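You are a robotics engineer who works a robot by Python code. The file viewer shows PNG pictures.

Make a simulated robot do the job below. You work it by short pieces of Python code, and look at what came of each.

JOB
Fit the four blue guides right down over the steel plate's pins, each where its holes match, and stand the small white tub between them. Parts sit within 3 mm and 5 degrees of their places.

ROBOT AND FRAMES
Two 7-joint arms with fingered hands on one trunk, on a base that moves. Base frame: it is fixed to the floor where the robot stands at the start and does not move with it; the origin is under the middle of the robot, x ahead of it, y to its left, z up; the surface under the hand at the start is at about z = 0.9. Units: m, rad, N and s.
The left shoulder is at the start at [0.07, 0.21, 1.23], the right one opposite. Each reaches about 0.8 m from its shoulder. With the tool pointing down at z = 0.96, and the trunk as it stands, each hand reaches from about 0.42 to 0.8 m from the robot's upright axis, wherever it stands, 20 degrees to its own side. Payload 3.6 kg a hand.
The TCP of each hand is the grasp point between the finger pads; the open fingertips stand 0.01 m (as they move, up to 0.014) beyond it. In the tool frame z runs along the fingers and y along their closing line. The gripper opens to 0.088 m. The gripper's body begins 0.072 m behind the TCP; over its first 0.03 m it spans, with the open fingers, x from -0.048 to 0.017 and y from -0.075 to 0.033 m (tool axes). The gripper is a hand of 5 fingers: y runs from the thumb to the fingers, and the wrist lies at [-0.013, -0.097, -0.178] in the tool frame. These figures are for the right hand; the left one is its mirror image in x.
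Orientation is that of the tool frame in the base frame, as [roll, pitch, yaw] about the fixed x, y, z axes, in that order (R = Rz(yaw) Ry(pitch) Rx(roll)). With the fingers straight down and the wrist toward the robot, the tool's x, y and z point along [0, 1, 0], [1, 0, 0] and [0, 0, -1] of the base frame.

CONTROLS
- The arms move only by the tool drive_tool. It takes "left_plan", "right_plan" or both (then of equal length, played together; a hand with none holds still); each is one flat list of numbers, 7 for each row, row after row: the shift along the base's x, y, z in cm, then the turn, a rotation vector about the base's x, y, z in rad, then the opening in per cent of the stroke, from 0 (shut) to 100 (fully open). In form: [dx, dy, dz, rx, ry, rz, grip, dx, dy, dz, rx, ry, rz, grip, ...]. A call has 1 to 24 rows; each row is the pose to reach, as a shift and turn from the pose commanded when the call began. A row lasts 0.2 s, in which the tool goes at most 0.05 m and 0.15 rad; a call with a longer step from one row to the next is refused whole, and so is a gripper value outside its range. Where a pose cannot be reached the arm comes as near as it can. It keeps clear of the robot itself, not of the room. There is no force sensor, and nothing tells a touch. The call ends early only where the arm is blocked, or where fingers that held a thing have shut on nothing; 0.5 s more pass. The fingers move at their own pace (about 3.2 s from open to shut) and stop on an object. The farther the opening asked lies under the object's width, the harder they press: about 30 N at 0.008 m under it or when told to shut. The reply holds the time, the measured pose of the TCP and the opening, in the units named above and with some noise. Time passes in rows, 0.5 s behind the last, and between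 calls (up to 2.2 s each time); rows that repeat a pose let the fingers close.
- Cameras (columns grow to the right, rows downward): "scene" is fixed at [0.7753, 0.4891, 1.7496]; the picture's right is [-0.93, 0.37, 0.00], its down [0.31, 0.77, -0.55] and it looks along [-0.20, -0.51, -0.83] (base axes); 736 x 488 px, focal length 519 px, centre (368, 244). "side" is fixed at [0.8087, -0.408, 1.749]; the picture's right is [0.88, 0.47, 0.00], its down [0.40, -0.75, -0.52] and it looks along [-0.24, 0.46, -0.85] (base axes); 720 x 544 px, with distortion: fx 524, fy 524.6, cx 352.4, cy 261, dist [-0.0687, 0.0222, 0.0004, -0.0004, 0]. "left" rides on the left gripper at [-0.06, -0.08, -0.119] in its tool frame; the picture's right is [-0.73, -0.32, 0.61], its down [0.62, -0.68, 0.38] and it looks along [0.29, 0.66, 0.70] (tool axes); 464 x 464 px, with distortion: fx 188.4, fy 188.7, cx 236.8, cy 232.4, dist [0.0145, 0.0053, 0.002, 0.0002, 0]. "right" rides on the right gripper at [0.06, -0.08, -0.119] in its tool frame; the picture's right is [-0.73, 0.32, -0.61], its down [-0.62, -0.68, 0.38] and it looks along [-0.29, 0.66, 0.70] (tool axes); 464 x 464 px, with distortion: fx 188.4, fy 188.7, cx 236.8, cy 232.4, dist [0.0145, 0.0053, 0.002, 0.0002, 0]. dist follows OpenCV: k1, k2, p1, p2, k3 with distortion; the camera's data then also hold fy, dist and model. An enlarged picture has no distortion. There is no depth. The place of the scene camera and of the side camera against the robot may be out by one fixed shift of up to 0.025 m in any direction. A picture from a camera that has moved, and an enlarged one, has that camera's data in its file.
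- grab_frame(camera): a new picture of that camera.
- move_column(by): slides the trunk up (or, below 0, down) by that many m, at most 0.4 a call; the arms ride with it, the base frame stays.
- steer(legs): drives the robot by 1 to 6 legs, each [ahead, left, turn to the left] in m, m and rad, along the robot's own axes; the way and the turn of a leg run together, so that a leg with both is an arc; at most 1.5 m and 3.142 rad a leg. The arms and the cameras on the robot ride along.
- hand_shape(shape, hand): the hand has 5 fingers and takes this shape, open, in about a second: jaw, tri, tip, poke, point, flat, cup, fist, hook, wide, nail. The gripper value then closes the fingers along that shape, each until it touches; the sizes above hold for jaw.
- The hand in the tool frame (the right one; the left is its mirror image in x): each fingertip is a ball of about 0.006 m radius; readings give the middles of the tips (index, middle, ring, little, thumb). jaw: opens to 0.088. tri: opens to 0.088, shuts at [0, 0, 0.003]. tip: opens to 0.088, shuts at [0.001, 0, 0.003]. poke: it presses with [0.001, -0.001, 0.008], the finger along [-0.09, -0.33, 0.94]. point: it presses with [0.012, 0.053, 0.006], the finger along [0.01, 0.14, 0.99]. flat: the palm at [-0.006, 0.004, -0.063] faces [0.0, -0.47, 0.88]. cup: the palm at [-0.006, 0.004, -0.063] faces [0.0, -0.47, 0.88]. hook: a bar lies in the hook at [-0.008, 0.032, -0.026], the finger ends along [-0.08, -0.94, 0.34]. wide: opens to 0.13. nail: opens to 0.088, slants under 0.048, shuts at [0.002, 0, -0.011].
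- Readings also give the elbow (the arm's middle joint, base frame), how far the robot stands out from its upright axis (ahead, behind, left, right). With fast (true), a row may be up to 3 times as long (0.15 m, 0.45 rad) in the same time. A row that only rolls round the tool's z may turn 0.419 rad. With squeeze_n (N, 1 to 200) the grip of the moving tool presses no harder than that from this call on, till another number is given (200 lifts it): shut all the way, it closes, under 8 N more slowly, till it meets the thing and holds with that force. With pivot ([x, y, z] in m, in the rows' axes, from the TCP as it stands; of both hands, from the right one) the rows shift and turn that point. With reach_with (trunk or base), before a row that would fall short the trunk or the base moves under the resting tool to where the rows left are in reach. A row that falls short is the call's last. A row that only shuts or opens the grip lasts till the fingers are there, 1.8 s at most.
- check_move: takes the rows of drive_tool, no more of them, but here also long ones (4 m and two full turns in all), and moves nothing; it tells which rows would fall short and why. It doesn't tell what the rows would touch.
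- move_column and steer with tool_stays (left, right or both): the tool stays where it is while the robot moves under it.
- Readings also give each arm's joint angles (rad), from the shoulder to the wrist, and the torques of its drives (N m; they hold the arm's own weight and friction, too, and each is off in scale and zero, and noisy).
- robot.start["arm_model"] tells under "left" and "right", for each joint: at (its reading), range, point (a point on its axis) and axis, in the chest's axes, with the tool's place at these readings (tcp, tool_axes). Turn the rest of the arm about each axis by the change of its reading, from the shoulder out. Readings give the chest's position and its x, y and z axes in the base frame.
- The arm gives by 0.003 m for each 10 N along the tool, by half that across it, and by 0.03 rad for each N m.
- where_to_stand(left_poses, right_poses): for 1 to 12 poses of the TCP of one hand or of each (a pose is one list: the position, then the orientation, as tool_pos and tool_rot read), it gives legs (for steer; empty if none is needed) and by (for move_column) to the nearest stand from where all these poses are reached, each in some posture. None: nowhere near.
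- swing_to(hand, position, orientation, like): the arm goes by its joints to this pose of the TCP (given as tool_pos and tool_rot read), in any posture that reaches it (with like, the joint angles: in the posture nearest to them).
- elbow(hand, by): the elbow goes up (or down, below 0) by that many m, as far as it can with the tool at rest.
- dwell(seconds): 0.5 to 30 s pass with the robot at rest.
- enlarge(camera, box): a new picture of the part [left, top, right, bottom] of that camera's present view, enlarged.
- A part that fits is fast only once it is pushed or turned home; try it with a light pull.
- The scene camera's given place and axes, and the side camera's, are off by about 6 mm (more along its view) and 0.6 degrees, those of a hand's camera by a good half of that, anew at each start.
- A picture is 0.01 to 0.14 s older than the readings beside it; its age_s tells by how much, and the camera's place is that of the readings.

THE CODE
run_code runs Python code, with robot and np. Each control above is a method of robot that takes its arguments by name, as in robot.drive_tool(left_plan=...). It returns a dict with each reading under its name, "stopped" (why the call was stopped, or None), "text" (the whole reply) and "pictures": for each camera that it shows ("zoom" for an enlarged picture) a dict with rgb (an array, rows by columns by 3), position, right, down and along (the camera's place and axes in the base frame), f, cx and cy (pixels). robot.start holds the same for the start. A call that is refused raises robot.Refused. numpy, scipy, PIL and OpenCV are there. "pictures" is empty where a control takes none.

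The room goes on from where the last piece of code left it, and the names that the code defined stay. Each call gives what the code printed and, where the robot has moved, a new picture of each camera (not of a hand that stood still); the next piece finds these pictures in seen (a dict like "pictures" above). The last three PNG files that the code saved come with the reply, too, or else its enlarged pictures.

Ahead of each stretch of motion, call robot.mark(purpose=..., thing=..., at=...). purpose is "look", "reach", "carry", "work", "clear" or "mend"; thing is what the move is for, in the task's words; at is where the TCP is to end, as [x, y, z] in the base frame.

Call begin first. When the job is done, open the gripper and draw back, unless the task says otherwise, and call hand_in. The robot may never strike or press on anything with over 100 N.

Request:
begin()

```text
The code runs in /workdir/runs/start0.
time: 0.0
left_tool_pos: [0.5126, 0.1692, 1.1656]
left_tool_rot: [-3.14, -0.001, 1.572]
left_gripper_width: 0.0879
left_shape: jaw
left_fingertips: [[-0.0051, 0.0492, 0.0021], [0.0091, 0.0505, 0.0023], [0.023, 0.0499, -0.0004], [0.0355, 0.0482, -0.0157], [-0.0008, -0.0492, 0.0006]]
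left_joint angles: [1.932, 0.906, -1.616, 2.042, 1.288, -1.414, 1.164]
left_joint torques: [14.36, -1.35, 7.04, -2.05, -0.92, 0.0, 0.16]
left_elbow: [0.2673, 0.4307, 1.3017]
right_tool_pos: [0.5338, -0.1954, 1.2023]
right_tool_rot: [-3.14, -0.001, 1.569]
right_gripper_width: 0.0877
right_shape: jaw
right_fingertips: [[0.0046, 0.0495, 0.0017], [-0.0092, 0.0499, 0.0025], [-0.0224, 0.0507, -0.0001], [-0.0361, 0.0478, -0.016], [0.0005, -0.0499, 0.0006]]
right_joint angles: [1.991, 0.918, -1.607, 1.911, 1.365, -1.414, 1.012]
right_joint torques: [12.37, -1.63, 6.46, -2.32, -0.39, 0.49, 0.08]
right_elbow: [0.2651, -0.4377, 1.3138]
trunk travel left (down, up): [-0.766, 0.174]
robot x, y, heading: [-0.0019, -0.0009, -0.002]
stands out: [0.598, 0.267, 0.497, 0.502]
chest position: [0.0047, 0.001, 1.2306]
chest axes: [[1.0, 0.0, -0.0028], [0.0, 1.0, 0.0001], [0.0028, -0.0001, 1.0]]
at 0 s; pictures: scene, right, left, side
```

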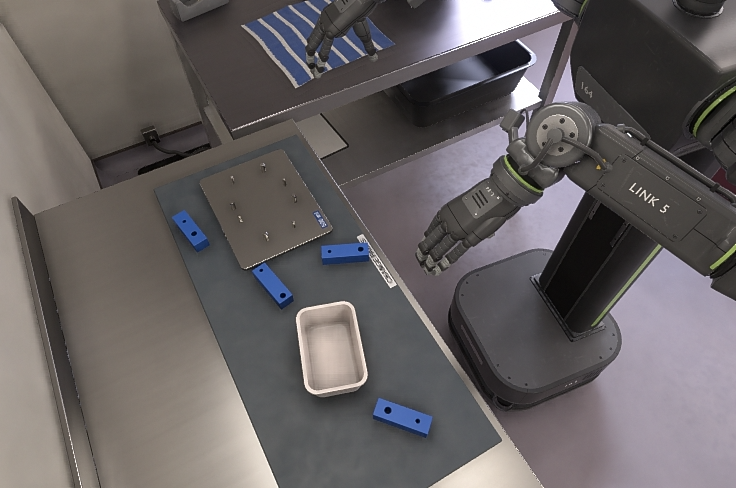

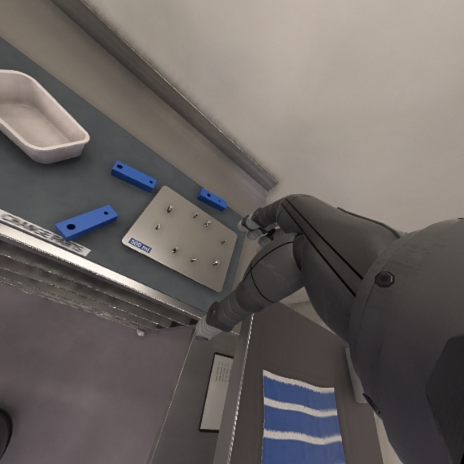

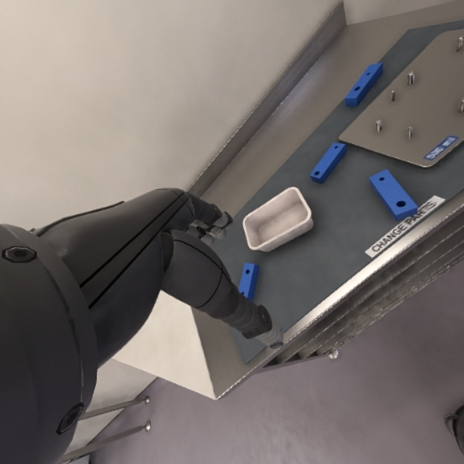

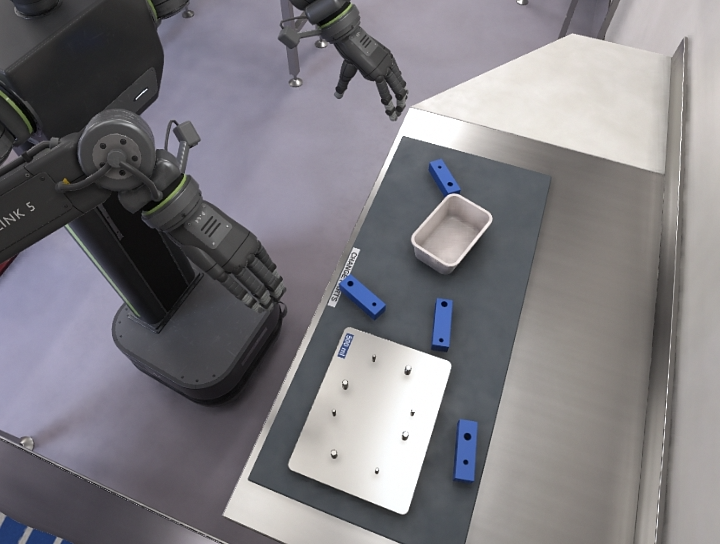

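```python
import numpy as np, cv2
from PIL import Image
print(robot.start.keys())
print(robot.start['arm_model'])
for k,v in robot.start['pictures'].items():
    print(k,{a:b for a,b in v.items() if a!='rgb'})
Z={}
def zoom(cam,box,name):
    r=robot.enlarge(camera=cam,box=box)
    p=r['pictures']['zoom']; Z[name]=p
    Image.fromarray(p['rgb']).save(name+'.png')
    print(name,p['rgb'].shape,{a:b for a,b in p.items() if a!='rgb'})
    return p
zoom('side',[280,320,490,520],'s_plate')
zoom('scene',[160,135,350,285],'c_plate')
```

```text
dict_keys(['stopped', 'text', 'time', 'left_tool_pos', 'left_tool_rot', 'left_gripper_width', 'left_shape', 'left_fingertips', 'left_joint angles', 'left_joint torques', 'left_elbow', 'right_tool_pos', 'right_tool_rot', 'right_gripper_width', 'right_shape', 'right_fingertips', 'right_joint angles', 'right_joint torques', 'right_elbow', 'trunk travel left (down, up)', 'robot x, y, heading', 'stands out', 'chest position', 'chest axes', 'pictures', 'arm_model'])
{'left': {'at': [1.93208, 0.90495, -1.61652, 2.04238, 1.28753, -1.41319, 1.16466], 'range': [[-1.15192, 2.96706], [-0.40143, 2.56563], [-2.56563, 2.56563], [0.03491, 2.51327], [-2.86234, 2.86234], [-1.41372, 1.41372], [-3.00197, 3.00197]], 'point': [[0.0665, 0.1424, 0.0003], [0.0665, 0.2104, 0.0003], [0.1196, 0.2827, 0.0206], [0.2654, 0.4337, 0.0747], [0.3282, 0.3614, 0.0939], [0.4086, 0.1818, 0.116], [0.4419, 0.1818, 0.0722]], 'axis': [[0.0, -1.0, 0.0001], [-0.3561, 0.0001, 0.9344], [-0.5772, -0.7864, -0.2199], [0.3222, 0.0281, -0.9463], [-0.4062, 0.907, -0.1113], [-0.731, -0.3956, -0.5561], [-0.6053, -0.0003, 0.796]], 'slides': [False, False, False, False, False, False, False], 'tcp': [0.5063, 0.1692, -0.0614], 'tool_axes': [[-0.0006, 1.0, -0.0001], [1.0, 0.0006, 0.0044], [0.0044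, -0.0001, -1.0]]}, 'right': {'at': [1.99072, 0.91717, -1.60797, 1.91096, 1.36555, -1.41302, 1.01264], 'range': [[-1.15192, 2.96706], [-0.40143, 2.56563], [-2.56563, 2.56563], [0.03491, 2.51327], [-2.86234, 2.86234], [-1.41372, 1.41372], [-3.00197, 3.00197]], 'point': [[0.0665, -0.1423, 0.0003], [0.0665, -0.2102, 0.0003], [0.1176, -0.2833, 0.0233], [0.2581, -0.4361, 0.0854], [0.3282, -0.3739, 0.1129], [0.4295, -0.208, 0.1508], [0.4628, -0.208, 0.1071]], 'axis': [[0.0, -1.0, 0.0001], [0.4102, -0.0001, -0.912], [0.5545, -0.7939, 0.2495], [-0.3831, 0.0226, 0.9234], [0.5114, 0.8377, 0.1916], [0.6751, -0.5296, 0.5136], [0.6055, -0.0001, -0.7958]], 'slides': [False, False, False, False, False, False, False], 'tcp': [0.5272, -0.1954, -0.0265], 'tool_axes': [[0.0, 1.0, 0.0], [1.0, 0.0, 0.0046], [0.0046, 0.0, -1.0]]}}
scene {'position': array([0.7753, 0.4891, 1.7496]), 'right': array([-0.9301,  0.3672,  0.    ]), 'down': array([ 0.3058,  0.7746, -0.5536]), 'along': array([-0.2033, -0.5149, -0.8328]), 'f': 519.3, 'cx': 368.0, 'cy': 244.0, 'age_s': 0.047}
right {'position': array([ 0.4536, -0.1343,  1.3191]), 'right': array([ 0.323 , -0.7264,  0.6067]), 'down': array([-0.6824, -0.623 , -0.3824]), 'along': array([ 0.6558, -0.2905, -0.6969]), 'f': 188.4, 'cx': 236.8, 'cy': 232.4, 'fy': 188.7, 'dist': array([0.0145, 0.0053, 0.002 , 0.0002, 0.    ]), 'model': 'radial', 'age_s': 0.02}
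left {'position': array([0.4333, 0.1104, 1.2845]), 'right': array([-0.322 , -0.7261, -0.6076]), 'down': array([-0.682 ,  0.623 , -0.3831]), 'along': array([ 0.6566,  0.291 , -0.6958]), 'f': 188.4, 'cx': 236.8, 'cy': 232.4, 'fy': 188.7, 'dist': array([0.0145, 0.0053, 0.002 , 0.0002, 0.    ]), 'model': 'radial', 'age_s': 0.035}
side {'position': array([ 0.8087, -0.408 ,  1.749 ]), 'right': array([0.8838, 0.4678, 0.    ]), 'down': array([ 0.3987, -0.7533, -0.5231]), 'along': array([-0.2447,  0.4623, -0.8523]), 'f': 524.0, 'cx': 352.4, 'cy': 261.0, 'fy': 524.6, 'dist': array([-0.0687,  0.0222,  0.0004, -0.0004,  0.    ]), 'model': 'radial', 'age_s': 0.106}
s_plate (546, 720, 3) {'position': array([ 0.8087, -0.408 ,  1.749 ]), 'right': array([0.8838, 0.4678, 0.    ]), 'down': array([ 0.3987, -0.7533, -0.5231]), 'along': array([-0.2447,  0.4623, -0.8523]), 'f': 1397.6, 'cx': 270.6, 'cy': -157.4, 'age_s': 0.106}
c_plate (488, 736, 3) {'position': array([0.7753, 0.4891, 1.7496]), 'right': array([-0.9301,  0.3672,  0.    ]), 'down': array([ 0.3058,  0.7746, -0.5536]), 'along': array([-0.2033, -0.5149, -0.8328]), 'f': 1689.5, 'cx': 735.6, 'cy': 354.6, 'age_s': 0.047}
at 0 s; pictures: s_plate.png, c_plate.png
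```

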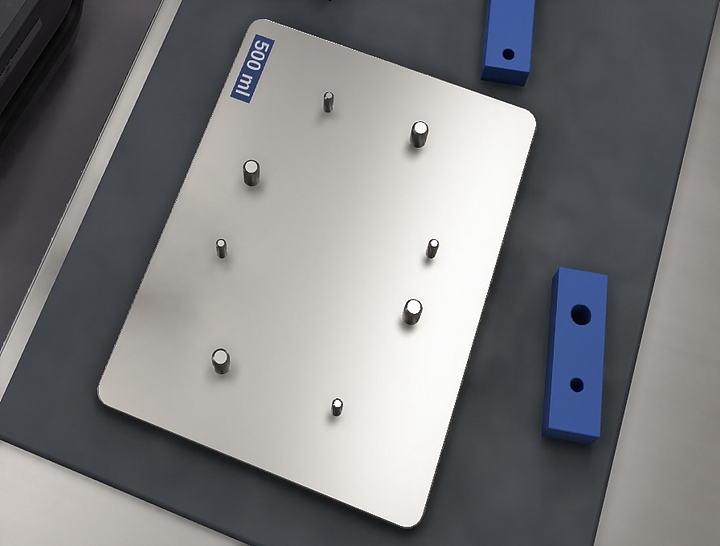

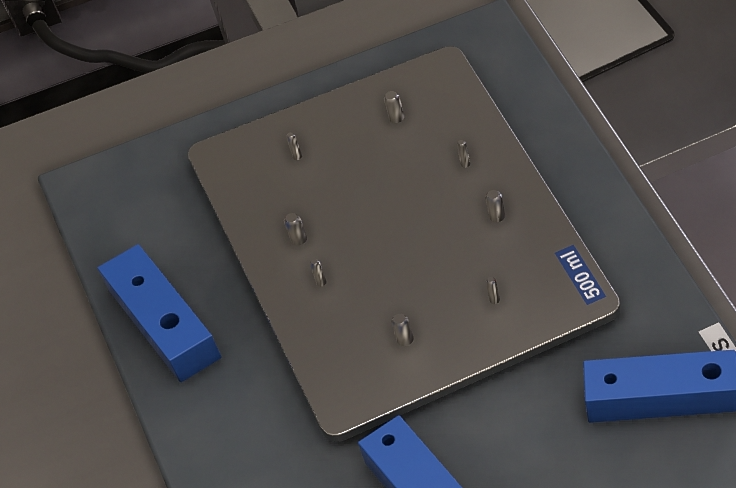

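```python
zoom('side',[325,255,465,361],'s_g12')
zoom('side',[390,150,520,280],'s_tub')
zoom('side',[405,405,525,495],'s_g3')
```

```text
s_g12 (546, 720, 3) {'position': array([ 0.8087, -0.408 ,  1.749 ]), 'right': array([0.8838, 0.4678, 0.    ]), 'down': array([ 0.3987, -0.7533, -0.5231]), 'along': array([-0.2447,  0.4623, -0.8523]), 'f': 2680.8, 'cx': 140.4, 'cy': 31.7, 'age_s': 0.106}
s_tub (546, 720, 3) {'position': array([ 0.8087, -0.408 ,  1.749 ]), 'right': array([0.8838, 0.4678, 0.    ]), 'down': array([ 0.3987, -0.7533, -0.5231]), 'along': array([-0.2447,  0.4623, -0.8523]), 'f': 2183.2, 'cx': -71.5, 'cy': 466.8, 'age_s': 0.106}
s_g3 (546, 720, 3) {'position': array([ 0.8087, -0.408 ,  1.749 ]), 'right': array([0.8838, 0.4678, 0.    ]), 'down': array([ 0.3987, -0.7533, -0.5231]), 'along': array([-0.2447,  0.4623, -0.8523]), 'f': 3056.5, 'cx': -308.0, 'cy': -843.8, 'age_s': 0.106}
at 0 s; pictures: s_g12.png, s_tub.png, s_g3.png
```

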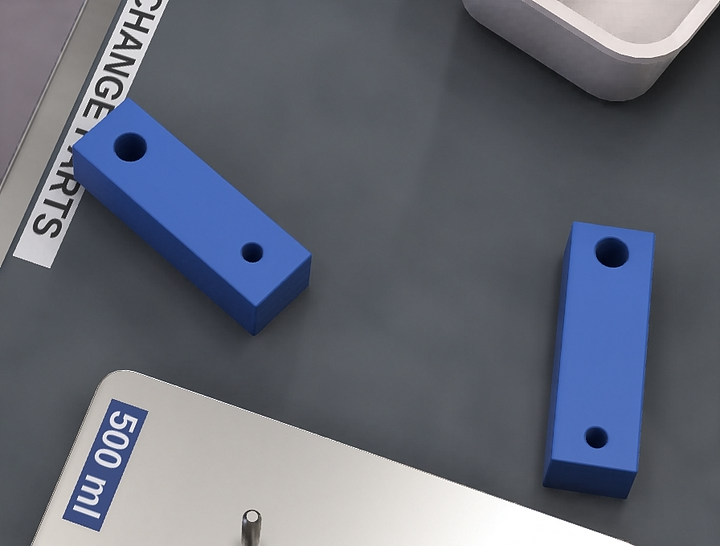

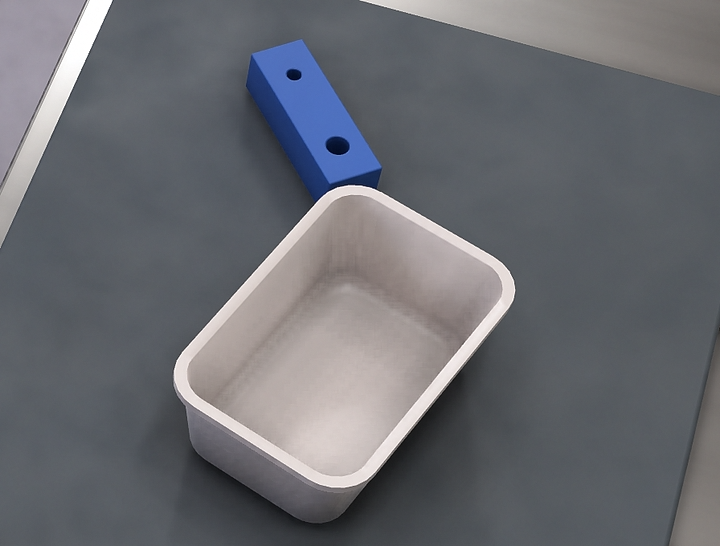

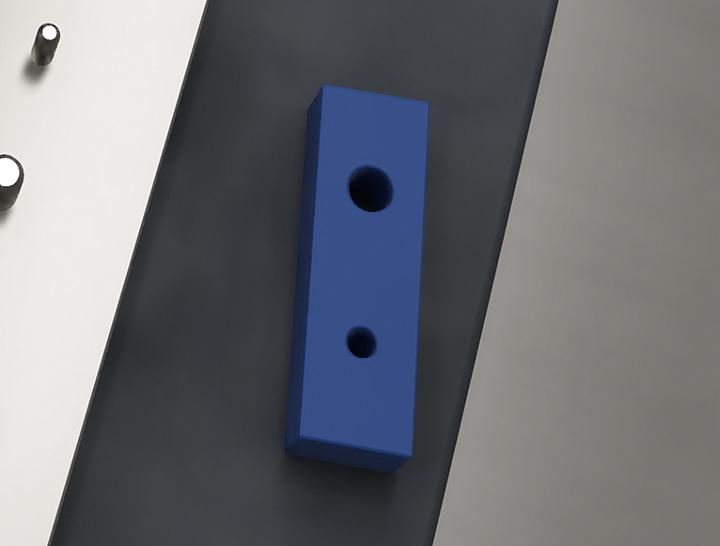

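```python
zoom('scene',[240,220,380,313],'c_g12')
zoom('scene',[260,290,410,405],'c_tub')
zoom('scene',[345,378,467,459],'c_g4')
```

```text
c_g12 (488, 736, 3) {'position': array([0.7753, 0.4891, 1.7496]), 'right': array([-0.9301,  0.3672,  0.    ]), 'down': array([ 0.3058,  0.7746, -0.5536]), 'along': array([-0.2033, -0.5149, -0.8328]), 'f': 2725.1, 'cx': 672.3, 'cy': 125.9, 'age_s': 0.047}
c_tub (488, 736, 3) {'position': array([0.7753, 0.4891, 1.7496]), 'right': array([-0.9301,  0.3672,  0.    ]), 'down': array([ 0.3058,  0.7746, -0.5536]), 'along': array([-0.2033, -0.5149, -0.8328]), 'f': 2203.8, 'cx': 508.0, 'cy': -195.2, 'age_s': 0.047}
c_g4 (488, 736, 3) {'position': array([0.7753, 0.4891, 1.7496]), 'right': array([-0.9301,  0.3672,  0.    ]), 'down': array([ 0.3058,  0.7746, -0.5536]), 'along': array([-0.2033, -0.5149, -0.8328]), 'f': 3128.8, 'cx': 139.1, 'cy': -807.3, 'age_s': 0.047}
at 0 s; pictures: c_g12.png, c_tub.png, c_g4.png
```

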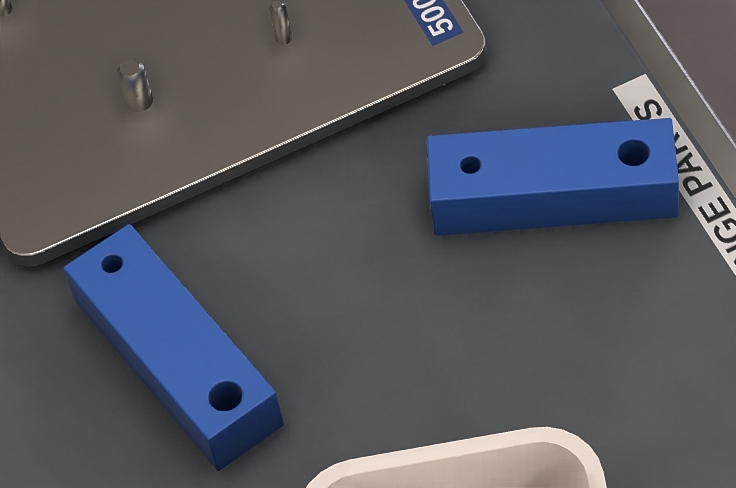

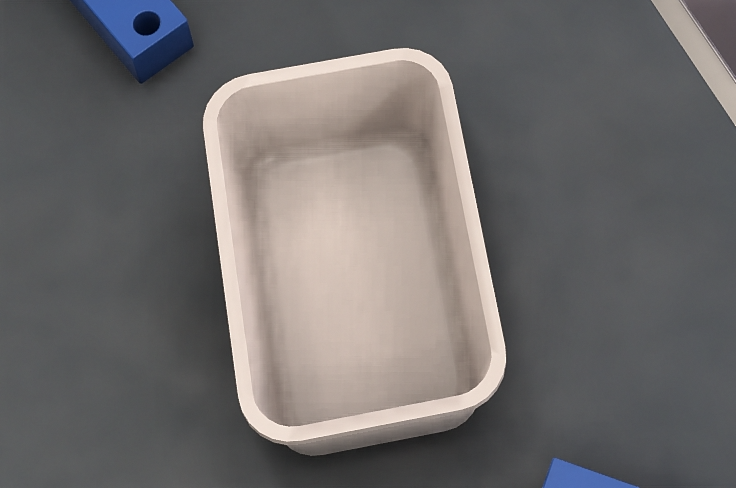

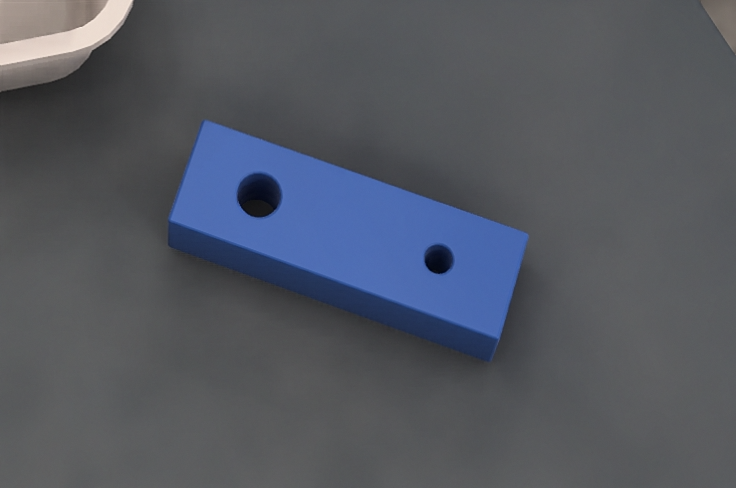

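```python
zoom('right',[115,175,245,305],'r_plate')
zoom('right',[45,145,175,255],'r_g12')
zoom('left',[330,20,464,175],'l_plate')
```

```text
r_plate (464, 464, 3) {'position': array([ 0.4536, -0.1343,  1.3191]), 'right': array([ 0.323 , -0.7264,  0.6067]), 'down': array([-0.6824, -0.623 , -0.3824]), 'along': array([ 0.6558, -0.2905, -0.6969]), 'f': 675.1, 'cx': 434.0, 'cy': 205.4, 'age_s': 0.02}
r_g12 (464, 464, 3) {'position': array([ 0.4536, -0.1343,  1.3191]), 'right': array([ 0.323 , -0.7264,  0.6067]), 'down': array([-0.6824, -0.623 , -0.3824]), 'along': array([ 0.6558, -0.2905, -0.6969]), 'f': 690.4, 'cx': 689.6, 'cy': 350.5, 'age_s': 0.02}
l_plate (464, 464, 3) {'position': array([0.4333, 0.1104, 1.2845]), 'right': array([-0.322 , -0.7261, -0.6076]), 'down': array([-0.682 ,  0.623 , -0.3831]), 'along': array([ 0.6566,  0.291 , -0.6958]), 'f': 579.4, 'cx': -243.5, 'cy': 636.4, 'age_s': 0.035}
at 0 s; pictures: r_plate.png, r_g12.png, l_plate.png
```

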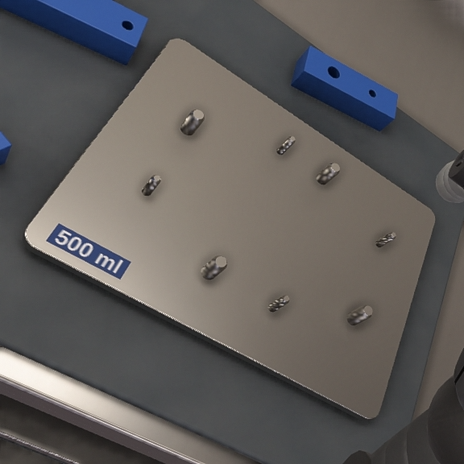

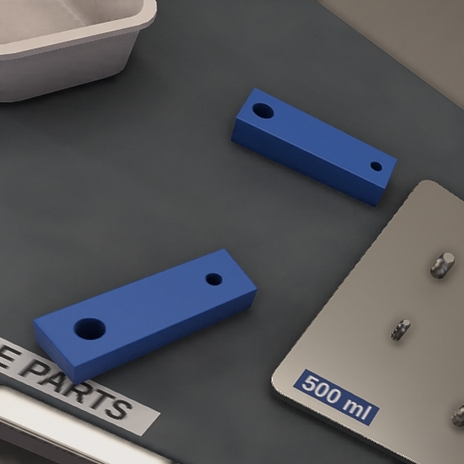

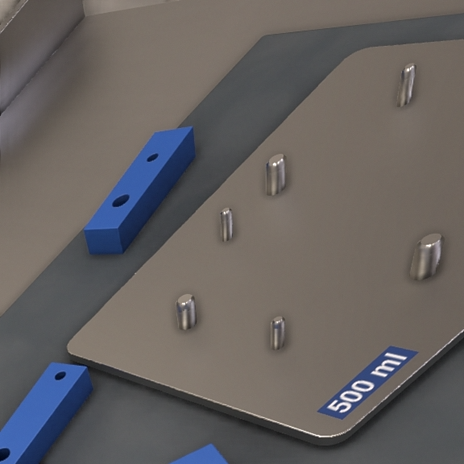

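```python
zoom('left',[300,125,430,235],'l_g12')
zoom('left',[215,175,335,305],'l_tub')
zoom('scene',[140,190,262,271],'c_g3')
```

```text
l_g12 (464, 464, 3) {'position': array([0.4333, 0.1104, 1.2845]), 'right': array([-0.322 , -0.7261, -0.6076]), 'down': array([-0.682 ,  0.623 , -0.3831]), 'along': array([ 0.6566,  0.291 , -0.6958]), 'f': 691.3, 'cx': -230.8, 'cy': 423.3, 'age_s': 0.035}
l_tub (464, 464, 3) {'position': array([0.4333, 0.1104, 1.2845]), 'right': array([-0.322 , -0.7261, -0.6076]), 'down': array([-0.682 ,  0.623 , -0.3831]), 'along': array([ 0.6566,  0.291 , -0.6958]), 'f': 675.1, 'cx': 95.8, 'cy': 205.4, 'age_s': 0.035}
c_g3 (488, 736, 3) {'position': array([0.7753, 0.4891, 1.7496]), 'right': array([-0.9301,  0.3672,  0.    ]), 'down': array([ 0.3058,  0.7746, -0.5536]), 'along': array([-0.2033, -0.5149, -0.8328]), 'f': 3128.8, 'cx': 1374.1, 'cy': 325.3, 'age_s': 0.047}
at 0 s; pictures: l_g12.png, l_tub.png, c_g3.png
```

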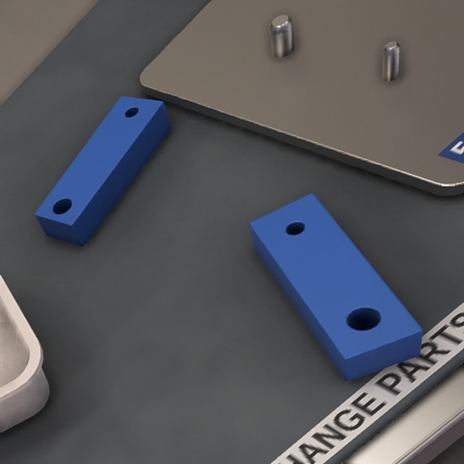

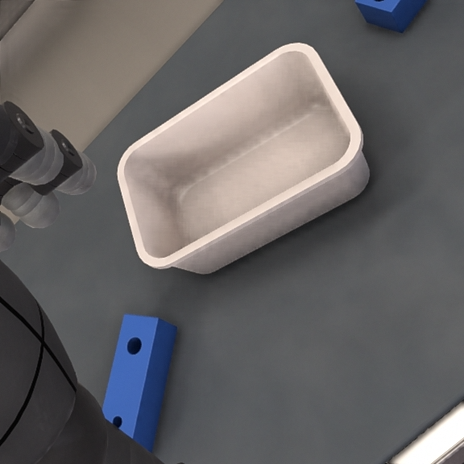

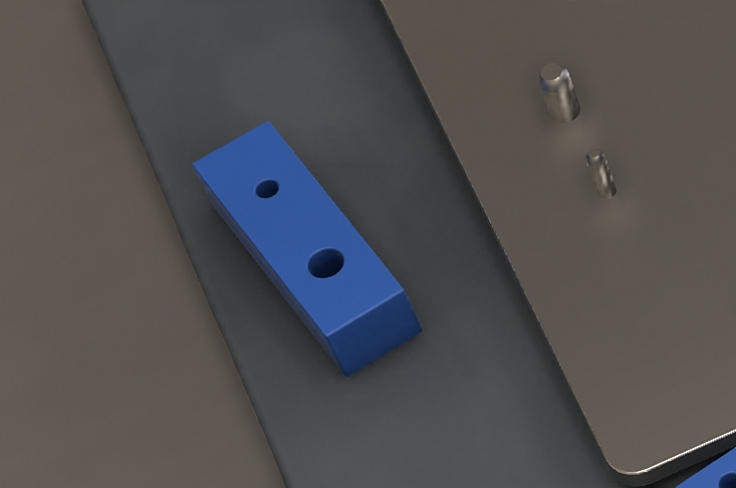

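```python
from scipy import ndimage as ndi
from scipy.optimize import least_squares
from scipy.spatial.transform import Rotation as Rot
def hole(p,u,v,r,dbg=None):
    im=p['rgb'].astype(float); b=ndi.gaussian_filter(im[...,2],0.6)
    c=np.array([u,v],float)
    for it in range(2):
        pts=[]
        for a in np.linspace(0,2*np.pi,72,endpoint=False):
            t=np.arange(0,r*1.6,0.1); xs=c[0]+t*np.cos(a); ys=c[1]+t*np.sin(a)
            pr=ndi.map_coordinates(b,[ys,xs],order=1)
            g=ndi.gaussian_filter1d(pr,6,order=1); g[t<r*0.45]=0
            i=np.argmax(g); pts.append((xs[i],ys[i]))
        pts=np.array(pts,np.float32)
        for k in range(3):
            e=cv2.fitEllipse(pts)
            th=np.deg2rad(e[2]); d=pts-np.array(e[0]); x=d@[np.cos(th),np.sin(th)]; y=d@[-np.sin(th),np.cos(th)]
            res=np.abs(np.hypot(x/(e[1][0]/2),y/(e[1][1]/2))-1)
            keep=res<max(2.5*np.median(res),0.03)
            if keep.sum()>20: pts=pts[keep]
        c=np.array(e[0])
    return c,e
H={('s_g12','Ab'):(130,147,16),('s_g12','As'):(252,252,11),('s_g12','Bb'):(612,252,17),('s_g12','Bs'):(596,437,11),
('s_tub','Db'):(338,146,11),('s_tub','Ds'):(294,74,7),('s_g3','Cb'):(371,189,23),('s_g3','Cs'):(361,342,16),
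('c_g12','Ab'):(633,153,15),('c_g12','As'):(470,165,10),('c_g12','Bb'):(225,396,16),('c_g12','Bs'):(112,264,10),
('c_g4','Db'):(259,195,22),('c_g4','Ds'):(439,259,15),('c_g3','Cb'):(326,263,17),('c_g3','Cs'):(267,189,11),
('r_g12','Ab'):(89,329,14),('r_g12','As'):(213,280,8),('r_g12','Bb'):(263,111,10),('r_g12','Bs'):(376,166,6),
('r_plate','Cb'):(334,73,7),('r_plate','Cs'):(372,93,4),
('l_g12','Ab'):(363,319,15),('l_g12','As'):(295,229,8),('l_g12','Bb'):(62,206,9),('l_g12','Bs'):(131,112,6),
('l_plate','Cb'):(121,201,8),('l_plate','Cs'):(152,157,5),('l_tub','Db'):(134,346,8)}
obs={}
for (n,k),(u,v,r) in H.items():
    c,e=hole(Z[n],u,v,r); obs[(n,k)]=c; print(n,k,np.round(c,2),np.round(e[1],1))
zoom('side',[325,340,425,425],'s_p1')
zoom('side',[320,400,425,485],'s_p2')
zoom('scene',[215,155,315,247],'c_p')
```

```text
s_g12 Ab [129.79 146.69] [28.7 32.9]
s_g12 As [251.76 252.06] [19.7 21.7]
s_g12 Bb [611.46 252.01] [29.5 34.3]
s_g12 Bs [596.01 437.1 ] [20.8 23.1]
s_tub Db [337.12 145.2 ] [18.1 24. ]
s_tub Ds [293.46  74.17] [11.2 15.1]
s_g3 Cb [370.1  188.81] [42.  47.7]
s_g3 Cs [361.1  342.43] [27.9 32.2]
c_g12 Ab [633.12 152.33] [26.4 31.8]
c_g12 As [470.   164.58] [17.2 20.6]
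c_g12 Bb [224.99 395.76] [29.3 34.2]
c_g12 Bs [111.55 263.36] [17.6 21.4]
c_g4 Db [258.59 194.67] [43.7 44.4]
c_g4 Ds [438.22 258.67] [28.3 29.8]
c_g3 Cb [325.53 263.03] [27.8 37.3]
c_g3 Cs [266.81 188.65] [17.2 23.8]
r_g12 Ab [ 89.44 328.43] [21.8 31.7]
r_g12 As [213.44 278.84] [12.  16.5]
r_g12 Bb [262.75 110.34] [13.8 22.3]
r_g12 Bs [375.83 165.93] [ 8.1 12.1]
r_plate Cb [333.25  71.96] [ 9.  13.8]
r_plate Cs [371.89  93.07] [5.2 8.1]
l_g12 Ab [363.31 318.67] [22.5 34.1]
l_g12 As [294.89 228.21] [12.1 19.1]
l_g12 Bb [ 61.84 206.01] [13.3 20.8]
l_g12 Bs [131.22 112.02] [ 8.1 14.3]
l_plate Cb [120.26 200.48] [ 8.3 19.3]
l_plate Cs [152.03 157.33] [ 5.1 12.8]
l_tub Db [133.81 345.41] [13.7 17.4]
s_p1 (546, 720, 3) {'position': array([ 0.8087, -0.408 ,  1.749 ]), 'right': array([0.8838, 0.4678, 0.    ]), 'down': array([ 0.3987, -0.7533, -0.5231]), 'along': array([-0.2447,  0.4623, -0.8523]), 'f': 3329.0, 'cx': 214.9, 'cy': -502.2, 'age_s': 0.106}
s_p2 (546, 720, 3) {'position': array([ 0.8087, -0.408 ,  1.749 ]), 'right': array([0.8838, 0.4678, 0.    ]), 'down': array([ 0.3987, -0.7533, -0.5231]), 'along': array([-0.2447,  0.4623, -0.8523]), 'f': 3285.8, 'cx': 231.7, 'cy': -874.9, 'age_s': 0.106}
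c_p (488, 736, 3) {'position': array([0.7753, 0.4891, 1.7496]), 'right': array([-0.9301,  0.3672,  0.    ]), 'down': array([ 0.3058,  0.7746, -0.5536]), 'along': array([-0.2033, -0.5149, -0.8328]), 'f': 2754.7, 'cx': 914.3, 'cy': 472.1, 'age_s': 0.047}
at 0 s; pictures: s_p1.png, s_p2.png, c_p.png
```

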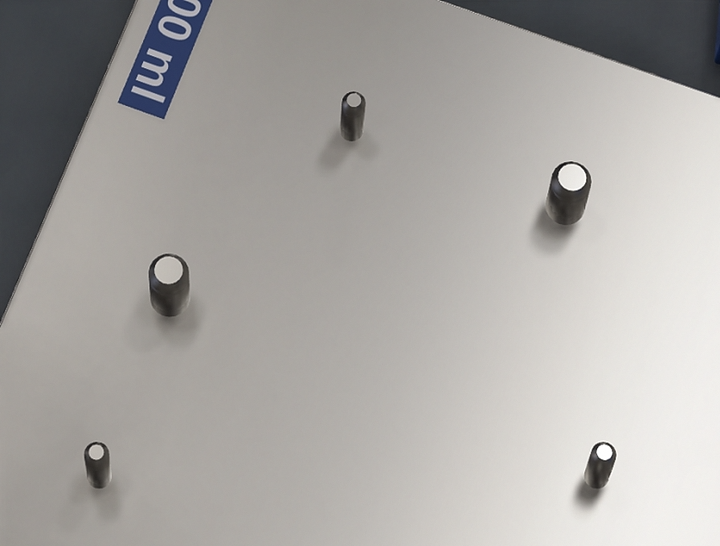

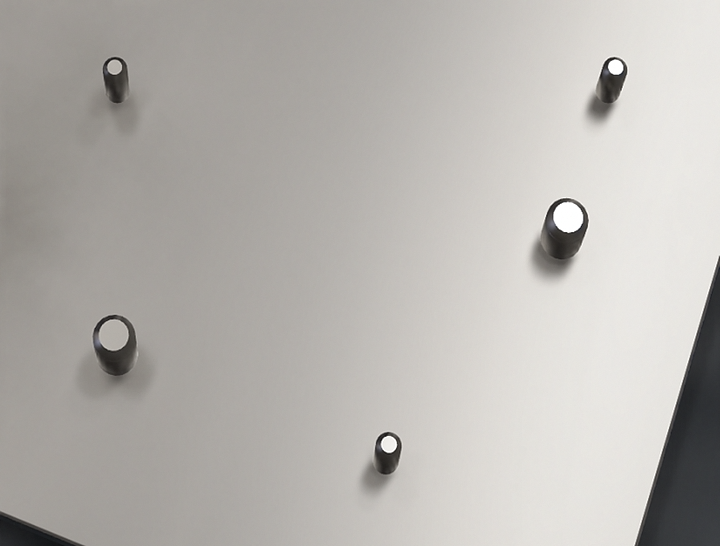

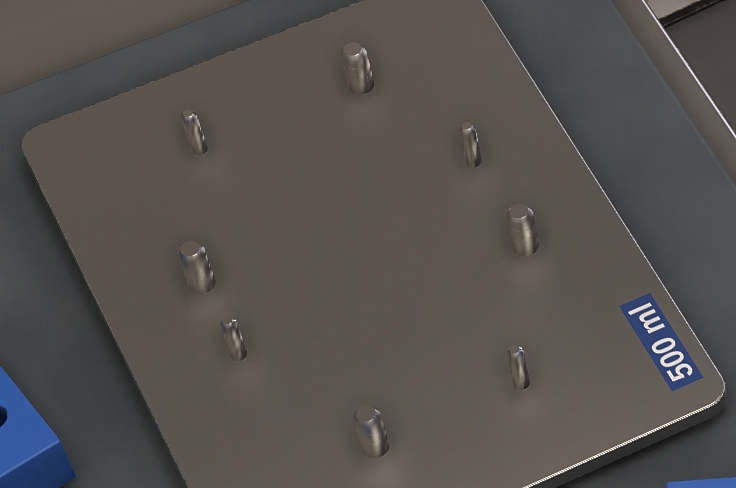

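```python
def bright(p,u,v,r):
    g=p['rgb'].astype(float).mean(2)
    x0,y0=int(u-2*r),int(v-2*r); s=g[y0:y0+int(4*r)+1,x0:x0+int(4*r)+1]
    c=g[int(v),int(u)]
    m=s>(c+60)/2
    m=ndi.binary_opening(m,iterations=2)
    l,n=ndi.label(m); mm=l==l[int(v)-y0,int(u)-x0]
    cy,cx=ndi.center_of_mass(mm)
    return np.array([cx+x0,cy+y0]),mm.sum()
P={('s_p1','p1'):(353,99,7),('s_p1','p2'):(572,176,14),('s_p1','p3'):(603,451,8),('s_p1','p8'):(168,270,14),('s_p1','p7'):(96,451,8),
('s_p2','p7'):(114,66,8),('s_p2','p3'):(615,66,8),('s_p2','p4'):(568,216,15),('s_p2','p5'):(389,443,8),('s_p2','p6'):(113,334,15)}
for (n,k),(u,v,r) in P.items():
    c,a=bright(Z[n],u,v,r); obs[(n,k)]=c; print(n,k,c.round(2),a)
def sheet(items,name,half=20,sc=5,cols=6):
    tiles=[]
    for p,(u,v),lab in items:
        im=p['rgb']
        M=np.array([[sc,0,-(u-half)*sc],[0,sc,-(v-half)*sc]],float)
        t=cv2.warpAffine(im,M,(2*half*sc,2*half*sc),flags=cv2.INTER_CUBIC).copy()
        cv2.drawMarker(t,(half*sc,half*sc),(255,0,0),cv2.MARKER_CROSS,10,1)
        cv2.putText(t,lab,(2,12),cv2.FONT_HERSHEY_SIMPLEX,0.4,(255,255,0),1)
        tiles.append(t)
    while len(tiles)%cols: tiles.append(np.zeros_like(tiles[0]))
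    Image.fromarray(np.vstack([np.hstack(tiles[i:i+cols]) for i in range(0,len(tiles),cols)])).save(name)
Pm={('c_p','p1'):(516,351),('c_p','p2'):(367,413),('c_p','p3'):(229,323),('c_p','p4'):(191,248),('c_p','p5'):(188,114),('c_p','p6'):(353,49),('c_p','p7'):(467,127),('c_p','p8'):(519,211),
('r_plate','p1'):(156,179),('r_plate','p2'):(198,116),('r_plate','p3'):(292,139),('r_plate','p4'):(335,167),('r_plate','p5'):(393,235),('r_plate','p6'):(366,311),('r_plate','p7'):(286,299),('r_plate','p8'):(221,262),
('l_plate','p1'):(279,319),('l_plate','p2'):(185,298),('l_plate','p3'):(226,210),('l_plate','p4'):(277,158),('l_plate','p5'):(410,66),('l_plate','p8'):(431,239),
('l_g12','p1'):(392,45),('l_g12','p2'):(280,20)}
sheet([(Z[n],uv,n+k) for (n,k),uv in Pm.items()],'sh.png',half=16,sc=6)
```

```text
s_p1 p1 [353.53  99.58] 154
s_p1 p2 [571.77 176.82] 592
s_p1 p3 [603.92 451.69] 187
s_p1 p8 [168.14 269.72] 626
s_p1 p7 [ 95.88 451.7 ] 178
s_p2 p7 [114.09  66.85] 178
s_p2 p3 [615.23  66.78] 178
s_p2 p4 [567.73 216.76] 717
s_p2 p5 [388.43 443.88] 214
s_p2 p6 [112.88 334.68] 763
at 0 s; pictures: sh.png
```

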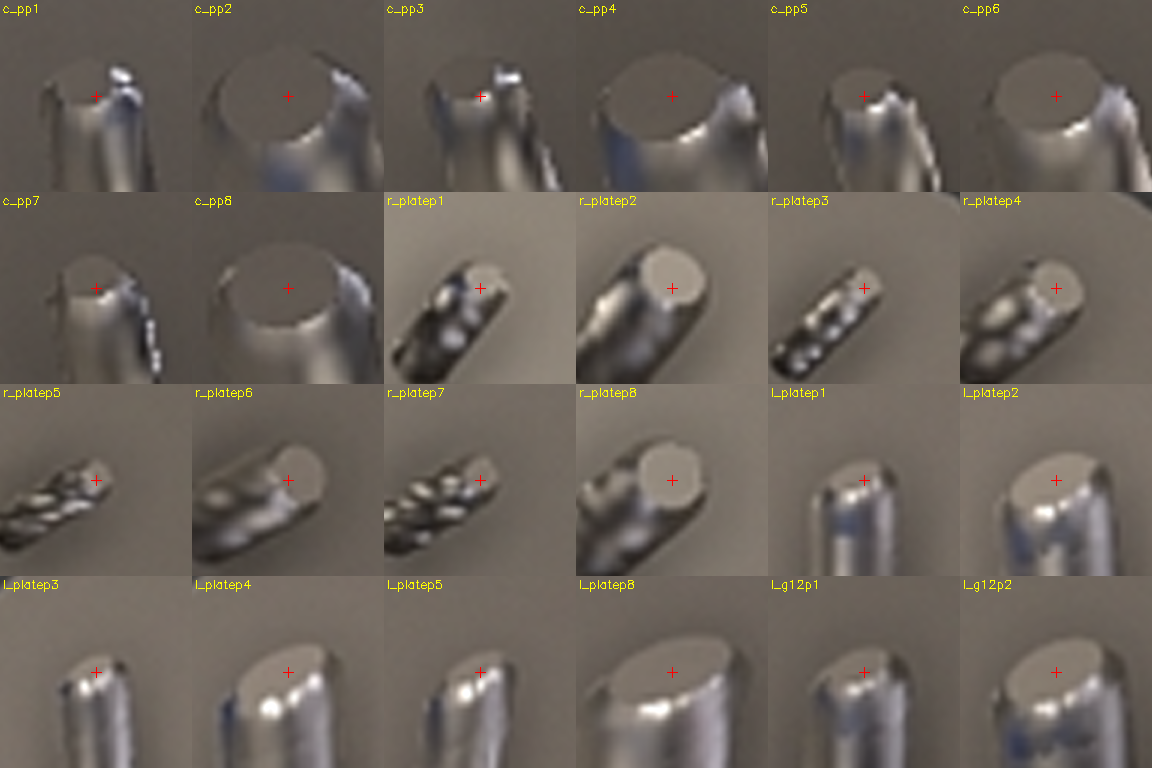

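```python
off={('c_p','p1'):(-1.3,-2.2),('c_p','p2'):(-1.8,0),('c_p','p3'):(-1.5,-2.7),('c_p','p4'):(-1.3,.1),('c_p','p5'):(-.5,-1.2),('c_p','p6'):(-1.7,-.3),('c_p','p7'):(-.8,-2),('c_p','p8'):(-.7,-.5),
('r_plate','p1'):(.7,-1.5),('r_plate','p2'):(0,-1.8),('r_plate','p3'):(.3,-.8),('r_plate','p4'):(.3,-.3),('r_plate','p5'):(.3,-.8),('r_plate','p6'):(1.7,-.8),('r_plate','p7'):(0,-1.2),('r_plate','p8'):(-.3,-.8),
('l_plate','p1'):(-1.3,-1),('l_plate','p2'):(-.3,0),('l_plate','p3'):(-.7,-.8),('l_plate','p4'):(-1,.1),('l_plate','p5'):(-1.2,-.8),('l_plate','p8'):(-.5,-.2),('l_g12','p1'):(-.7,-1.2),('l_g12','p2'):(-.3,-.2)}
for k in Pm: obs[k]=np.array(Pm[k],float)+off[k]
CAM={'s':0,'c':1,'r':2,'l':3}
def camR(p):
    R=np.array([p['right'],p['down'],p['along']]).T
    U,_,Vt=np.linalg.svd(R); return U@Vt
corr=np.zeros((4,6))
def pose(p,ci,cr=None):
    cr=corr if cr is None else cr
    R=camR(p); return p['position']+R@cr[ci,:3], R@Rot.from_rotvec(cr[ci,3:]).as_matrix()
def proj(p,ci,X,cr=None):
    t,R=pose(p,ci,cr); q=(np.asarray(X)-t)@R
    x=q[...,0]/q[...,2]; y=q[...,1]/q[...,2]
    if 'dist' in p:
        k1,k2,p1,p2,k3=p['dist']; r2=x*x+y*y; s=1+k1*r2+k2*r2*r2
        x,y=x*s+2*p1*x*y+p2*(r2+2*x*x), y*s+p1*(r2+2*y*y)+2*p2*x*y
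    return np.stack([p['f']*x+p['cx'],p.get('fy',p['f'])*y+p['cy']],-1)-0.5
def ray(p,ci,uv):
    t,R=pose(p,ci); u,v=uv[0]+.5,uv[1]+.5
    if 'dist' in p:
        K=np.array([[p['f'],0,p['cx']],[0,p['fy'],p['cy']],[0,0,1]])
        x,y=cv2.undistortPoints(np.array([[[u,v]]],float),K,np.array(p['dist']))[0,0]
    else: x,y=(u-p['cx'])/p['f'],(v-p['cy'])/p['f']
    d=R@[x,y,1]; return t,d/np.linalg.norm(d)
def onz(n,uv,z):
    t,d=ray(Z[n],CAM[n[0]],uv); return t+d*(z-t[2])/d[2]
names=sorted({k for n,k in obs})
def BA():
    global corr,PT
    x0=[]
    for k in names:
        n=[n for n,kk in obs if kk==k][0]; x0+=list(onz(n,obs[(n,k)],0.92)[:2])
    x0=np.r_[corr.ravel(),0.92,0.92,np.zeros(3),x0]
    def unpack(x):
        cr=x[:24].reshape(4,6)
        pts={k:np.r_[x[29+2*i:31+2*i],x[25] if k[0]=='p' else x[24]] for i,k in enumerate(names)}
        return cr,pts
    def res(x):
        cr,pts=unpack(x); r=[]
        for (n,k),uv in obs.items():
            r+=list((proj(Z[n],CAM[n[0]],pts[k],cr)-uv)/0.5)
        for ci,nm in ((0,'side'),(1,'scene')):
            R=camR(robot.start['pictures'][nm])
            r+=list((cr[ci,:3]-R.T@x[26:29])/[.004,.004,.007]); r+=list(cr[ci,3:]/0.007)
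        r+=list(x[26:29]/0.012)
        for ci in (2,3):
            r+=list(cr[ci,:3]/[.0025,.0025,.004]); r+=list(cr[ci,3:]/0.004)
        return np.array(r)
    s=least_squares(res,x0,x_scale=1e-3)
    corr,PT=unpack(s.x)
    cov=np.linalg.inv(s.jac.T@s.jac); sd=np.sqrt(np.diag(cov))
    print('rms px',np.sqrt(np.mean(s.fun[:2*len(obs)]**2))*.5,'shift',s.x[26:29].round(4),'sd',sd[24:33].round(4))
    print(corr.round(4))
    return s
s=BA()
for k in names: print(k,PT[k].round(4))
for g in 'ABCD':
    d=PT[g+'s']-PT[g+'b']; print(g,np.linalg.norm(d).round(4),np.degrees(np.arctan2(d[1],d[0])).round(1),((PT[g+'s']+PT[g+'b'])/2).round(4))
for i in range(1,9):
    a,b='p%d'%i,'p%d'%(i%8+1)
    if i%2: a,b=b,a
    d=PT[b]-PT[a]; print('big',a,'small',b,np.linalg.norm(d).round(4),np.degrees(np.arctan2(d[1],d[0])).round(1),((PT[a]+PT[b])/2).round(4))
print({k:(s.fun[2*i:2*i+2]*.5).round(1).tolist() for i,k in enumerate(obs)})
```

```text
rms px 0.15489380207590822 shift [-0.0088 -0.0041 -0.0085] sd [0.0036 0.0036 0.0042 0.0036 0.0046 0.0025 0.0019 0.0027 0.0019]
[[-0.0088  0.0052  0.009   0.0021 -0.0056 -0.0001]
 [ 0.0087 -0.002   0.0124  0.0036 -0.0001  0.0042]
 [ 0.0016  0.0001 -0.0042  0.0013 -0.0004  0.004 ]
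 [ 0.0001  0.0005  0.0054 -0.0038 -0.0005  0.002 ]]
Ab [ 0.5815 -0.0159  0.9286]
As [ 0.6372 -0.0326  0.9286]
Bb [0.7444 0.0242 0.9286]
Bs [ 0.7661 -0.0403  0.9286]
Cb [ 0.8639 -0.1669  0.9286]
Cs [ 0.8757 -0.2031  0.9286]
Db [0.6507 0.2781 0.9286]
Ds [0.6146 0.3099 0.9286]
p1 [ 0.6809 -0.1198  0.9369]
p2 [ 0.7386 -0.1124  0.9369]
p3 [ 0.7744 -0.1714  0.9369]
p4 [ 0.7792 -0.2092  0.9369]
p5 [ 0.7644 -0.2747  0.9369]
p6 [ 0.6969 -0.2835  0.9369]
p7 [ 0.6666 -0.2287  0.9369]
p8 [ 0.6605 -0.181   0.9369]
A 0.0581 -16.7 [ 0.6093 -0.0243  0.9286]
B 0.0681 -71.4 [ 0.7553 -0.008   0.9286]
C 0.038 -71.9 [ 0.8698 -0.185   0.9286]
D 0.0481 138.6 [0.6326 0.294  0.9286]
big p2 small p1 0.0581 -172.7 [ 0.7098 -0.1161  0.9369]
big p2 small p3 0.069 -58.8 [ 0.7565 -0.1419  0.9369]
big p4 small p3 0.0381 97.3 [ 0.7768 -0.1903  0.9369]
big p4 small p5 0.0671 -102.7 [ 0.7718 -0.242   0.9369]
big p6 small p5 0.0681 7.4 [ 0.7306 -0.2791  0.9369]
big p6 small p7 0.0625 118.9 [ 0.6817 -0.2561  0.9369]
big p8 small p7 0.0481 -82.7 [ 0.6636 -0.2049  0.9369]
big p8 small p1 0.0645 71.6 [ 0.6707 -0.1504  0.9369]
{('s_g12', 'Ab'): [-0.0, -0.2], ('s_g12', 'As'): [0.0, -0.0], ('s_g12', 'Bb'): [0.1, 0.1], ('s_g12', 'Bs'): [0.1, 0.2], ('s_tub', 'Db'): [-0.0, 0.0], ('s_tub', 'Ds'): [0.0, -0.0], ('s_g3', 'Cb'): [0.0, 0.1], ('s_g3', 'Cs'): [0.1, 0.0], ('c_g12', 'Ab'): [0.0, 0.0], ('c_g12', 'As'): [0.1, 0.1], ('c_g12', 'Bb'): [0.2, -0.0], ('c_g12', 'Bs'): [0.3, 0.0], ('c_g4', 'Db'): [0.0, 0.0], ('c_g4', 'Ds'): [0.0, -0.0], ('c_g3', 'Cb'): [0.1, -0.0], ('c_g3', 'Cs'): [0.1, 0.1], ('r_g12', 'Ab'): [0.1, 0.0], ('r_g12', 'As'): [0.0, 0.0], ('r_g12', 'Bb'): [0.1, -0.2], ('r_g12', 'Bs'): [-0.0, -0.1], ('r_plate', 'Cb'): [-0.1, -0.1], ('r_plate', 'Cs'): [-0.0, 0.0], ('l_g12', 'Ab'): [0.0, -0.1], ('l_g12', 'As'):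 [0.1, -0.1], ('l_g12', 'Bb'): [-0.0, -0.0], ('l_g12', 'Bs'): [-0.0, -0.0], ('l_plate', 'Cb'): [-0.1, -0.0], ('l_plate', 'Cs'): [0.1, -0.1], ('l_tub', 'Db'): [0.0, -0.1], ('s_p1', 'p1'): [-0.2, 0.0], ('s_p1', 'p2'): [-0.2, 0.1], ('s_p1', 'p3'): [-0.3, -0.1], ('s_p1', 'p8'): [0.1, -0.1], ('s_p1', 'p7'): [-0.1, 0.1], ('s_p2', 'p7'): [0.1, -0.1], ('s_p2', 'p3'): [0.1, -0.2], ('s_p2', 'p4'): [-0.1, 0.0], ('s_p2', 'p5'): [0.1, 0.0], ('s_p2', 'p6'): [0.3, 0.1], ('c_p', 'p1'): [-0.5, 0.1], ('c_p', 'p2'): [0.1, -0.1], ('c_p', 'p3'): [-0.6, -0.4], ('c_p', 'p4'): [-0.1, 0.1], ('c_p', 'p5'): [0.0, 0.1], ('c_p', 'p6'): [0.5, -0.2], ('c_p', 'p7'): [-0.1, 0.3], ('c_p', 'p8'): [-0.1, 0.1], ('r_plate', 'p1'): [-0.1, 0.0], ('r_plate', 'p2'): [0.1, -0.3], ('r_plate', 'p3'): [0.0, -0.1], ('r_plate', 'p4'): [-0.2, 0.2], ('r_plate', 'p5'): [-0.1, -0.1], ('r_plate', 'p6'): [0.2, -0.0], ('r_plate', 'p7'): [0.0, 0.4], ('r_plate', 'p8'): [-0.1, 0.1], ('l_plate', 'p1'): [0.1, 0.3], ('l_plate', 'p2'): [-0.4, 0.1], ('l_plate', 'p3'): [-0.0, 0.3], ('l_plate', 'p4'): [-0.1, 0.0], ('l_plate', 'p5'): [0.2, 0.1], ('l_plate', 'p8'): [0.1, -0.3], ('l_g12', 'p1'): [-0.0, 0.1], ('l_g12', 'p2'): [-0.0, -0.0]}
at 0 s; pictures: none, as the robot has not moved
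```

```python
def tri(lst):
    A=np.zeros((3,3));b=np.zeros(3);rs=[]
    for n,uv in lst:
        t,d=ray(Z[n],CAM[n[0]],uv); M=np.eye(3)-np.outer(d,d); A+=M; b+=M@t; rs.append((t,M))
    X=np.linalg.solve(A,b); return X,[round(float(np.linalg.norm(M@(X-t))),4) for t,M in rs]
zt=PT['Ab'][2]
def gframe(g):
    d=PT[g+'s']-PT[g+'b']; d/=np.linalg.norm(d); return (PT[g+'s']+PT[g+'b'])/2,d,np.array([-d[1],d[0],0])
for g,n,cs in (('A','s_g12',[(129,97),(72,147),(256,306),(311,255)]),('B','s_g12',[(573,222),(655,232),(638,472),(551,460)]),('C','s_g3',[(323,85),(429,102),(412,456),(300,436)]),('D','c_g4',[(205,120),(529,235),(498,338),(169,219)])):
    c,ex,ey=gframe(g)
    print(g,[np.round([(onz(n,uv,zt)-c)@ex*1000,(onz(n,uv,zt)-c)@ey*1000],1).tolist() for uv in cs])
def zbelow(n,X,uv):
    zs=np.arange(0.86,1.0,0.0001); q=proj(Z[n],CAM[n[0]],np.c_[np.full_like(zs,X[0]),np.full_like(zs,X[1]),zs]); e=np.linalg.norm(q-uv,axis=1); return round(zs[e.argmin()],4),e.min().round(1)
print('guide bottom',zbelow('s_g12',onz('s_g12',(256,306),zt),(254,336)),zbelow('c_g3',onz('c_g3',(327,336),zt),(346,376)),zbelow('c_g12',onz('c_g12',(431,200),zt),(435,235)),zbelow('c_g12',onz('c_g12',(209,440),zt),(219,471)))
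print('pin base',zbelow('s_p1',PT['p8'],(170,298)),zbelow('s_p2',PT['p4'],(563,240)),zbelow('c_p',PT['p8'],(525,246)),zbelow('c_p',PT['p2'],(375,447)))
for n,k,w in (('s_p1','p8',41),('s_p1','p7',25),('s_p2','p4',44),('s_p2','p5',27),('c_g4','Db',44.4),('c_g4','Ds',29.8)):
    t,R=pose(Z[n],CAM[n[0]]); print(k,w*((PT[k]-t)@R[:,2])/Z[n]['f'])
sheet([(Z['s_p1'],(168,285),'p8'),(Z['s_p1'],(96,465),'p7'),(Z['c_p'],(522,230),'p8'),(Z['c_g4'],(259,195),'Db'),(Z['c_g4'],(439,259),'Ds'),(Z['l_plate'],(428,258),'p8')],'sh.png',half=40,sc=5,cols=3)
```

```text
A [[-43.2, 13.9], [-43.2, -14.2], [43.9, -13.6], [44.1, 13.2]]
B [[-43.4, -13.7], [-44.0, 14.0], [43.9, 14.2], [44.3, -13.8]]
C [[-43.5, -13.7], [-43.8, 13.8], [43.5, 13.9], [43.7, -13.6]]
D [[-43.3, 13.6], [44.2, 13.4], [43.7, -13.7], [-43.7, -13.5]]
guide bottom (np.float64(0.9052), np.float64(0.2)) (np.float64(0.9059), np.float64(1.1)) (np.float64(0.9051), np.float64(1.0)) (np.float64(0.9057), np.float64(0.3))
pin base (np.float64(0.9149), np.float64(0.4)) (np.float64(0.9145), np.float64(3.1)) (np.float64(0.9156), np.float64(0.1)) (np.float64(0.9154), np.float64(0.2))
p8 0.010148788446426062
p7 0.006011378334843361
p4 0.010461969323067966
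p5 0.0062021171555330015
Db 0.011414066051101034
Ds 0.007574356771505083
at 0 s; pictures: sh.png
```

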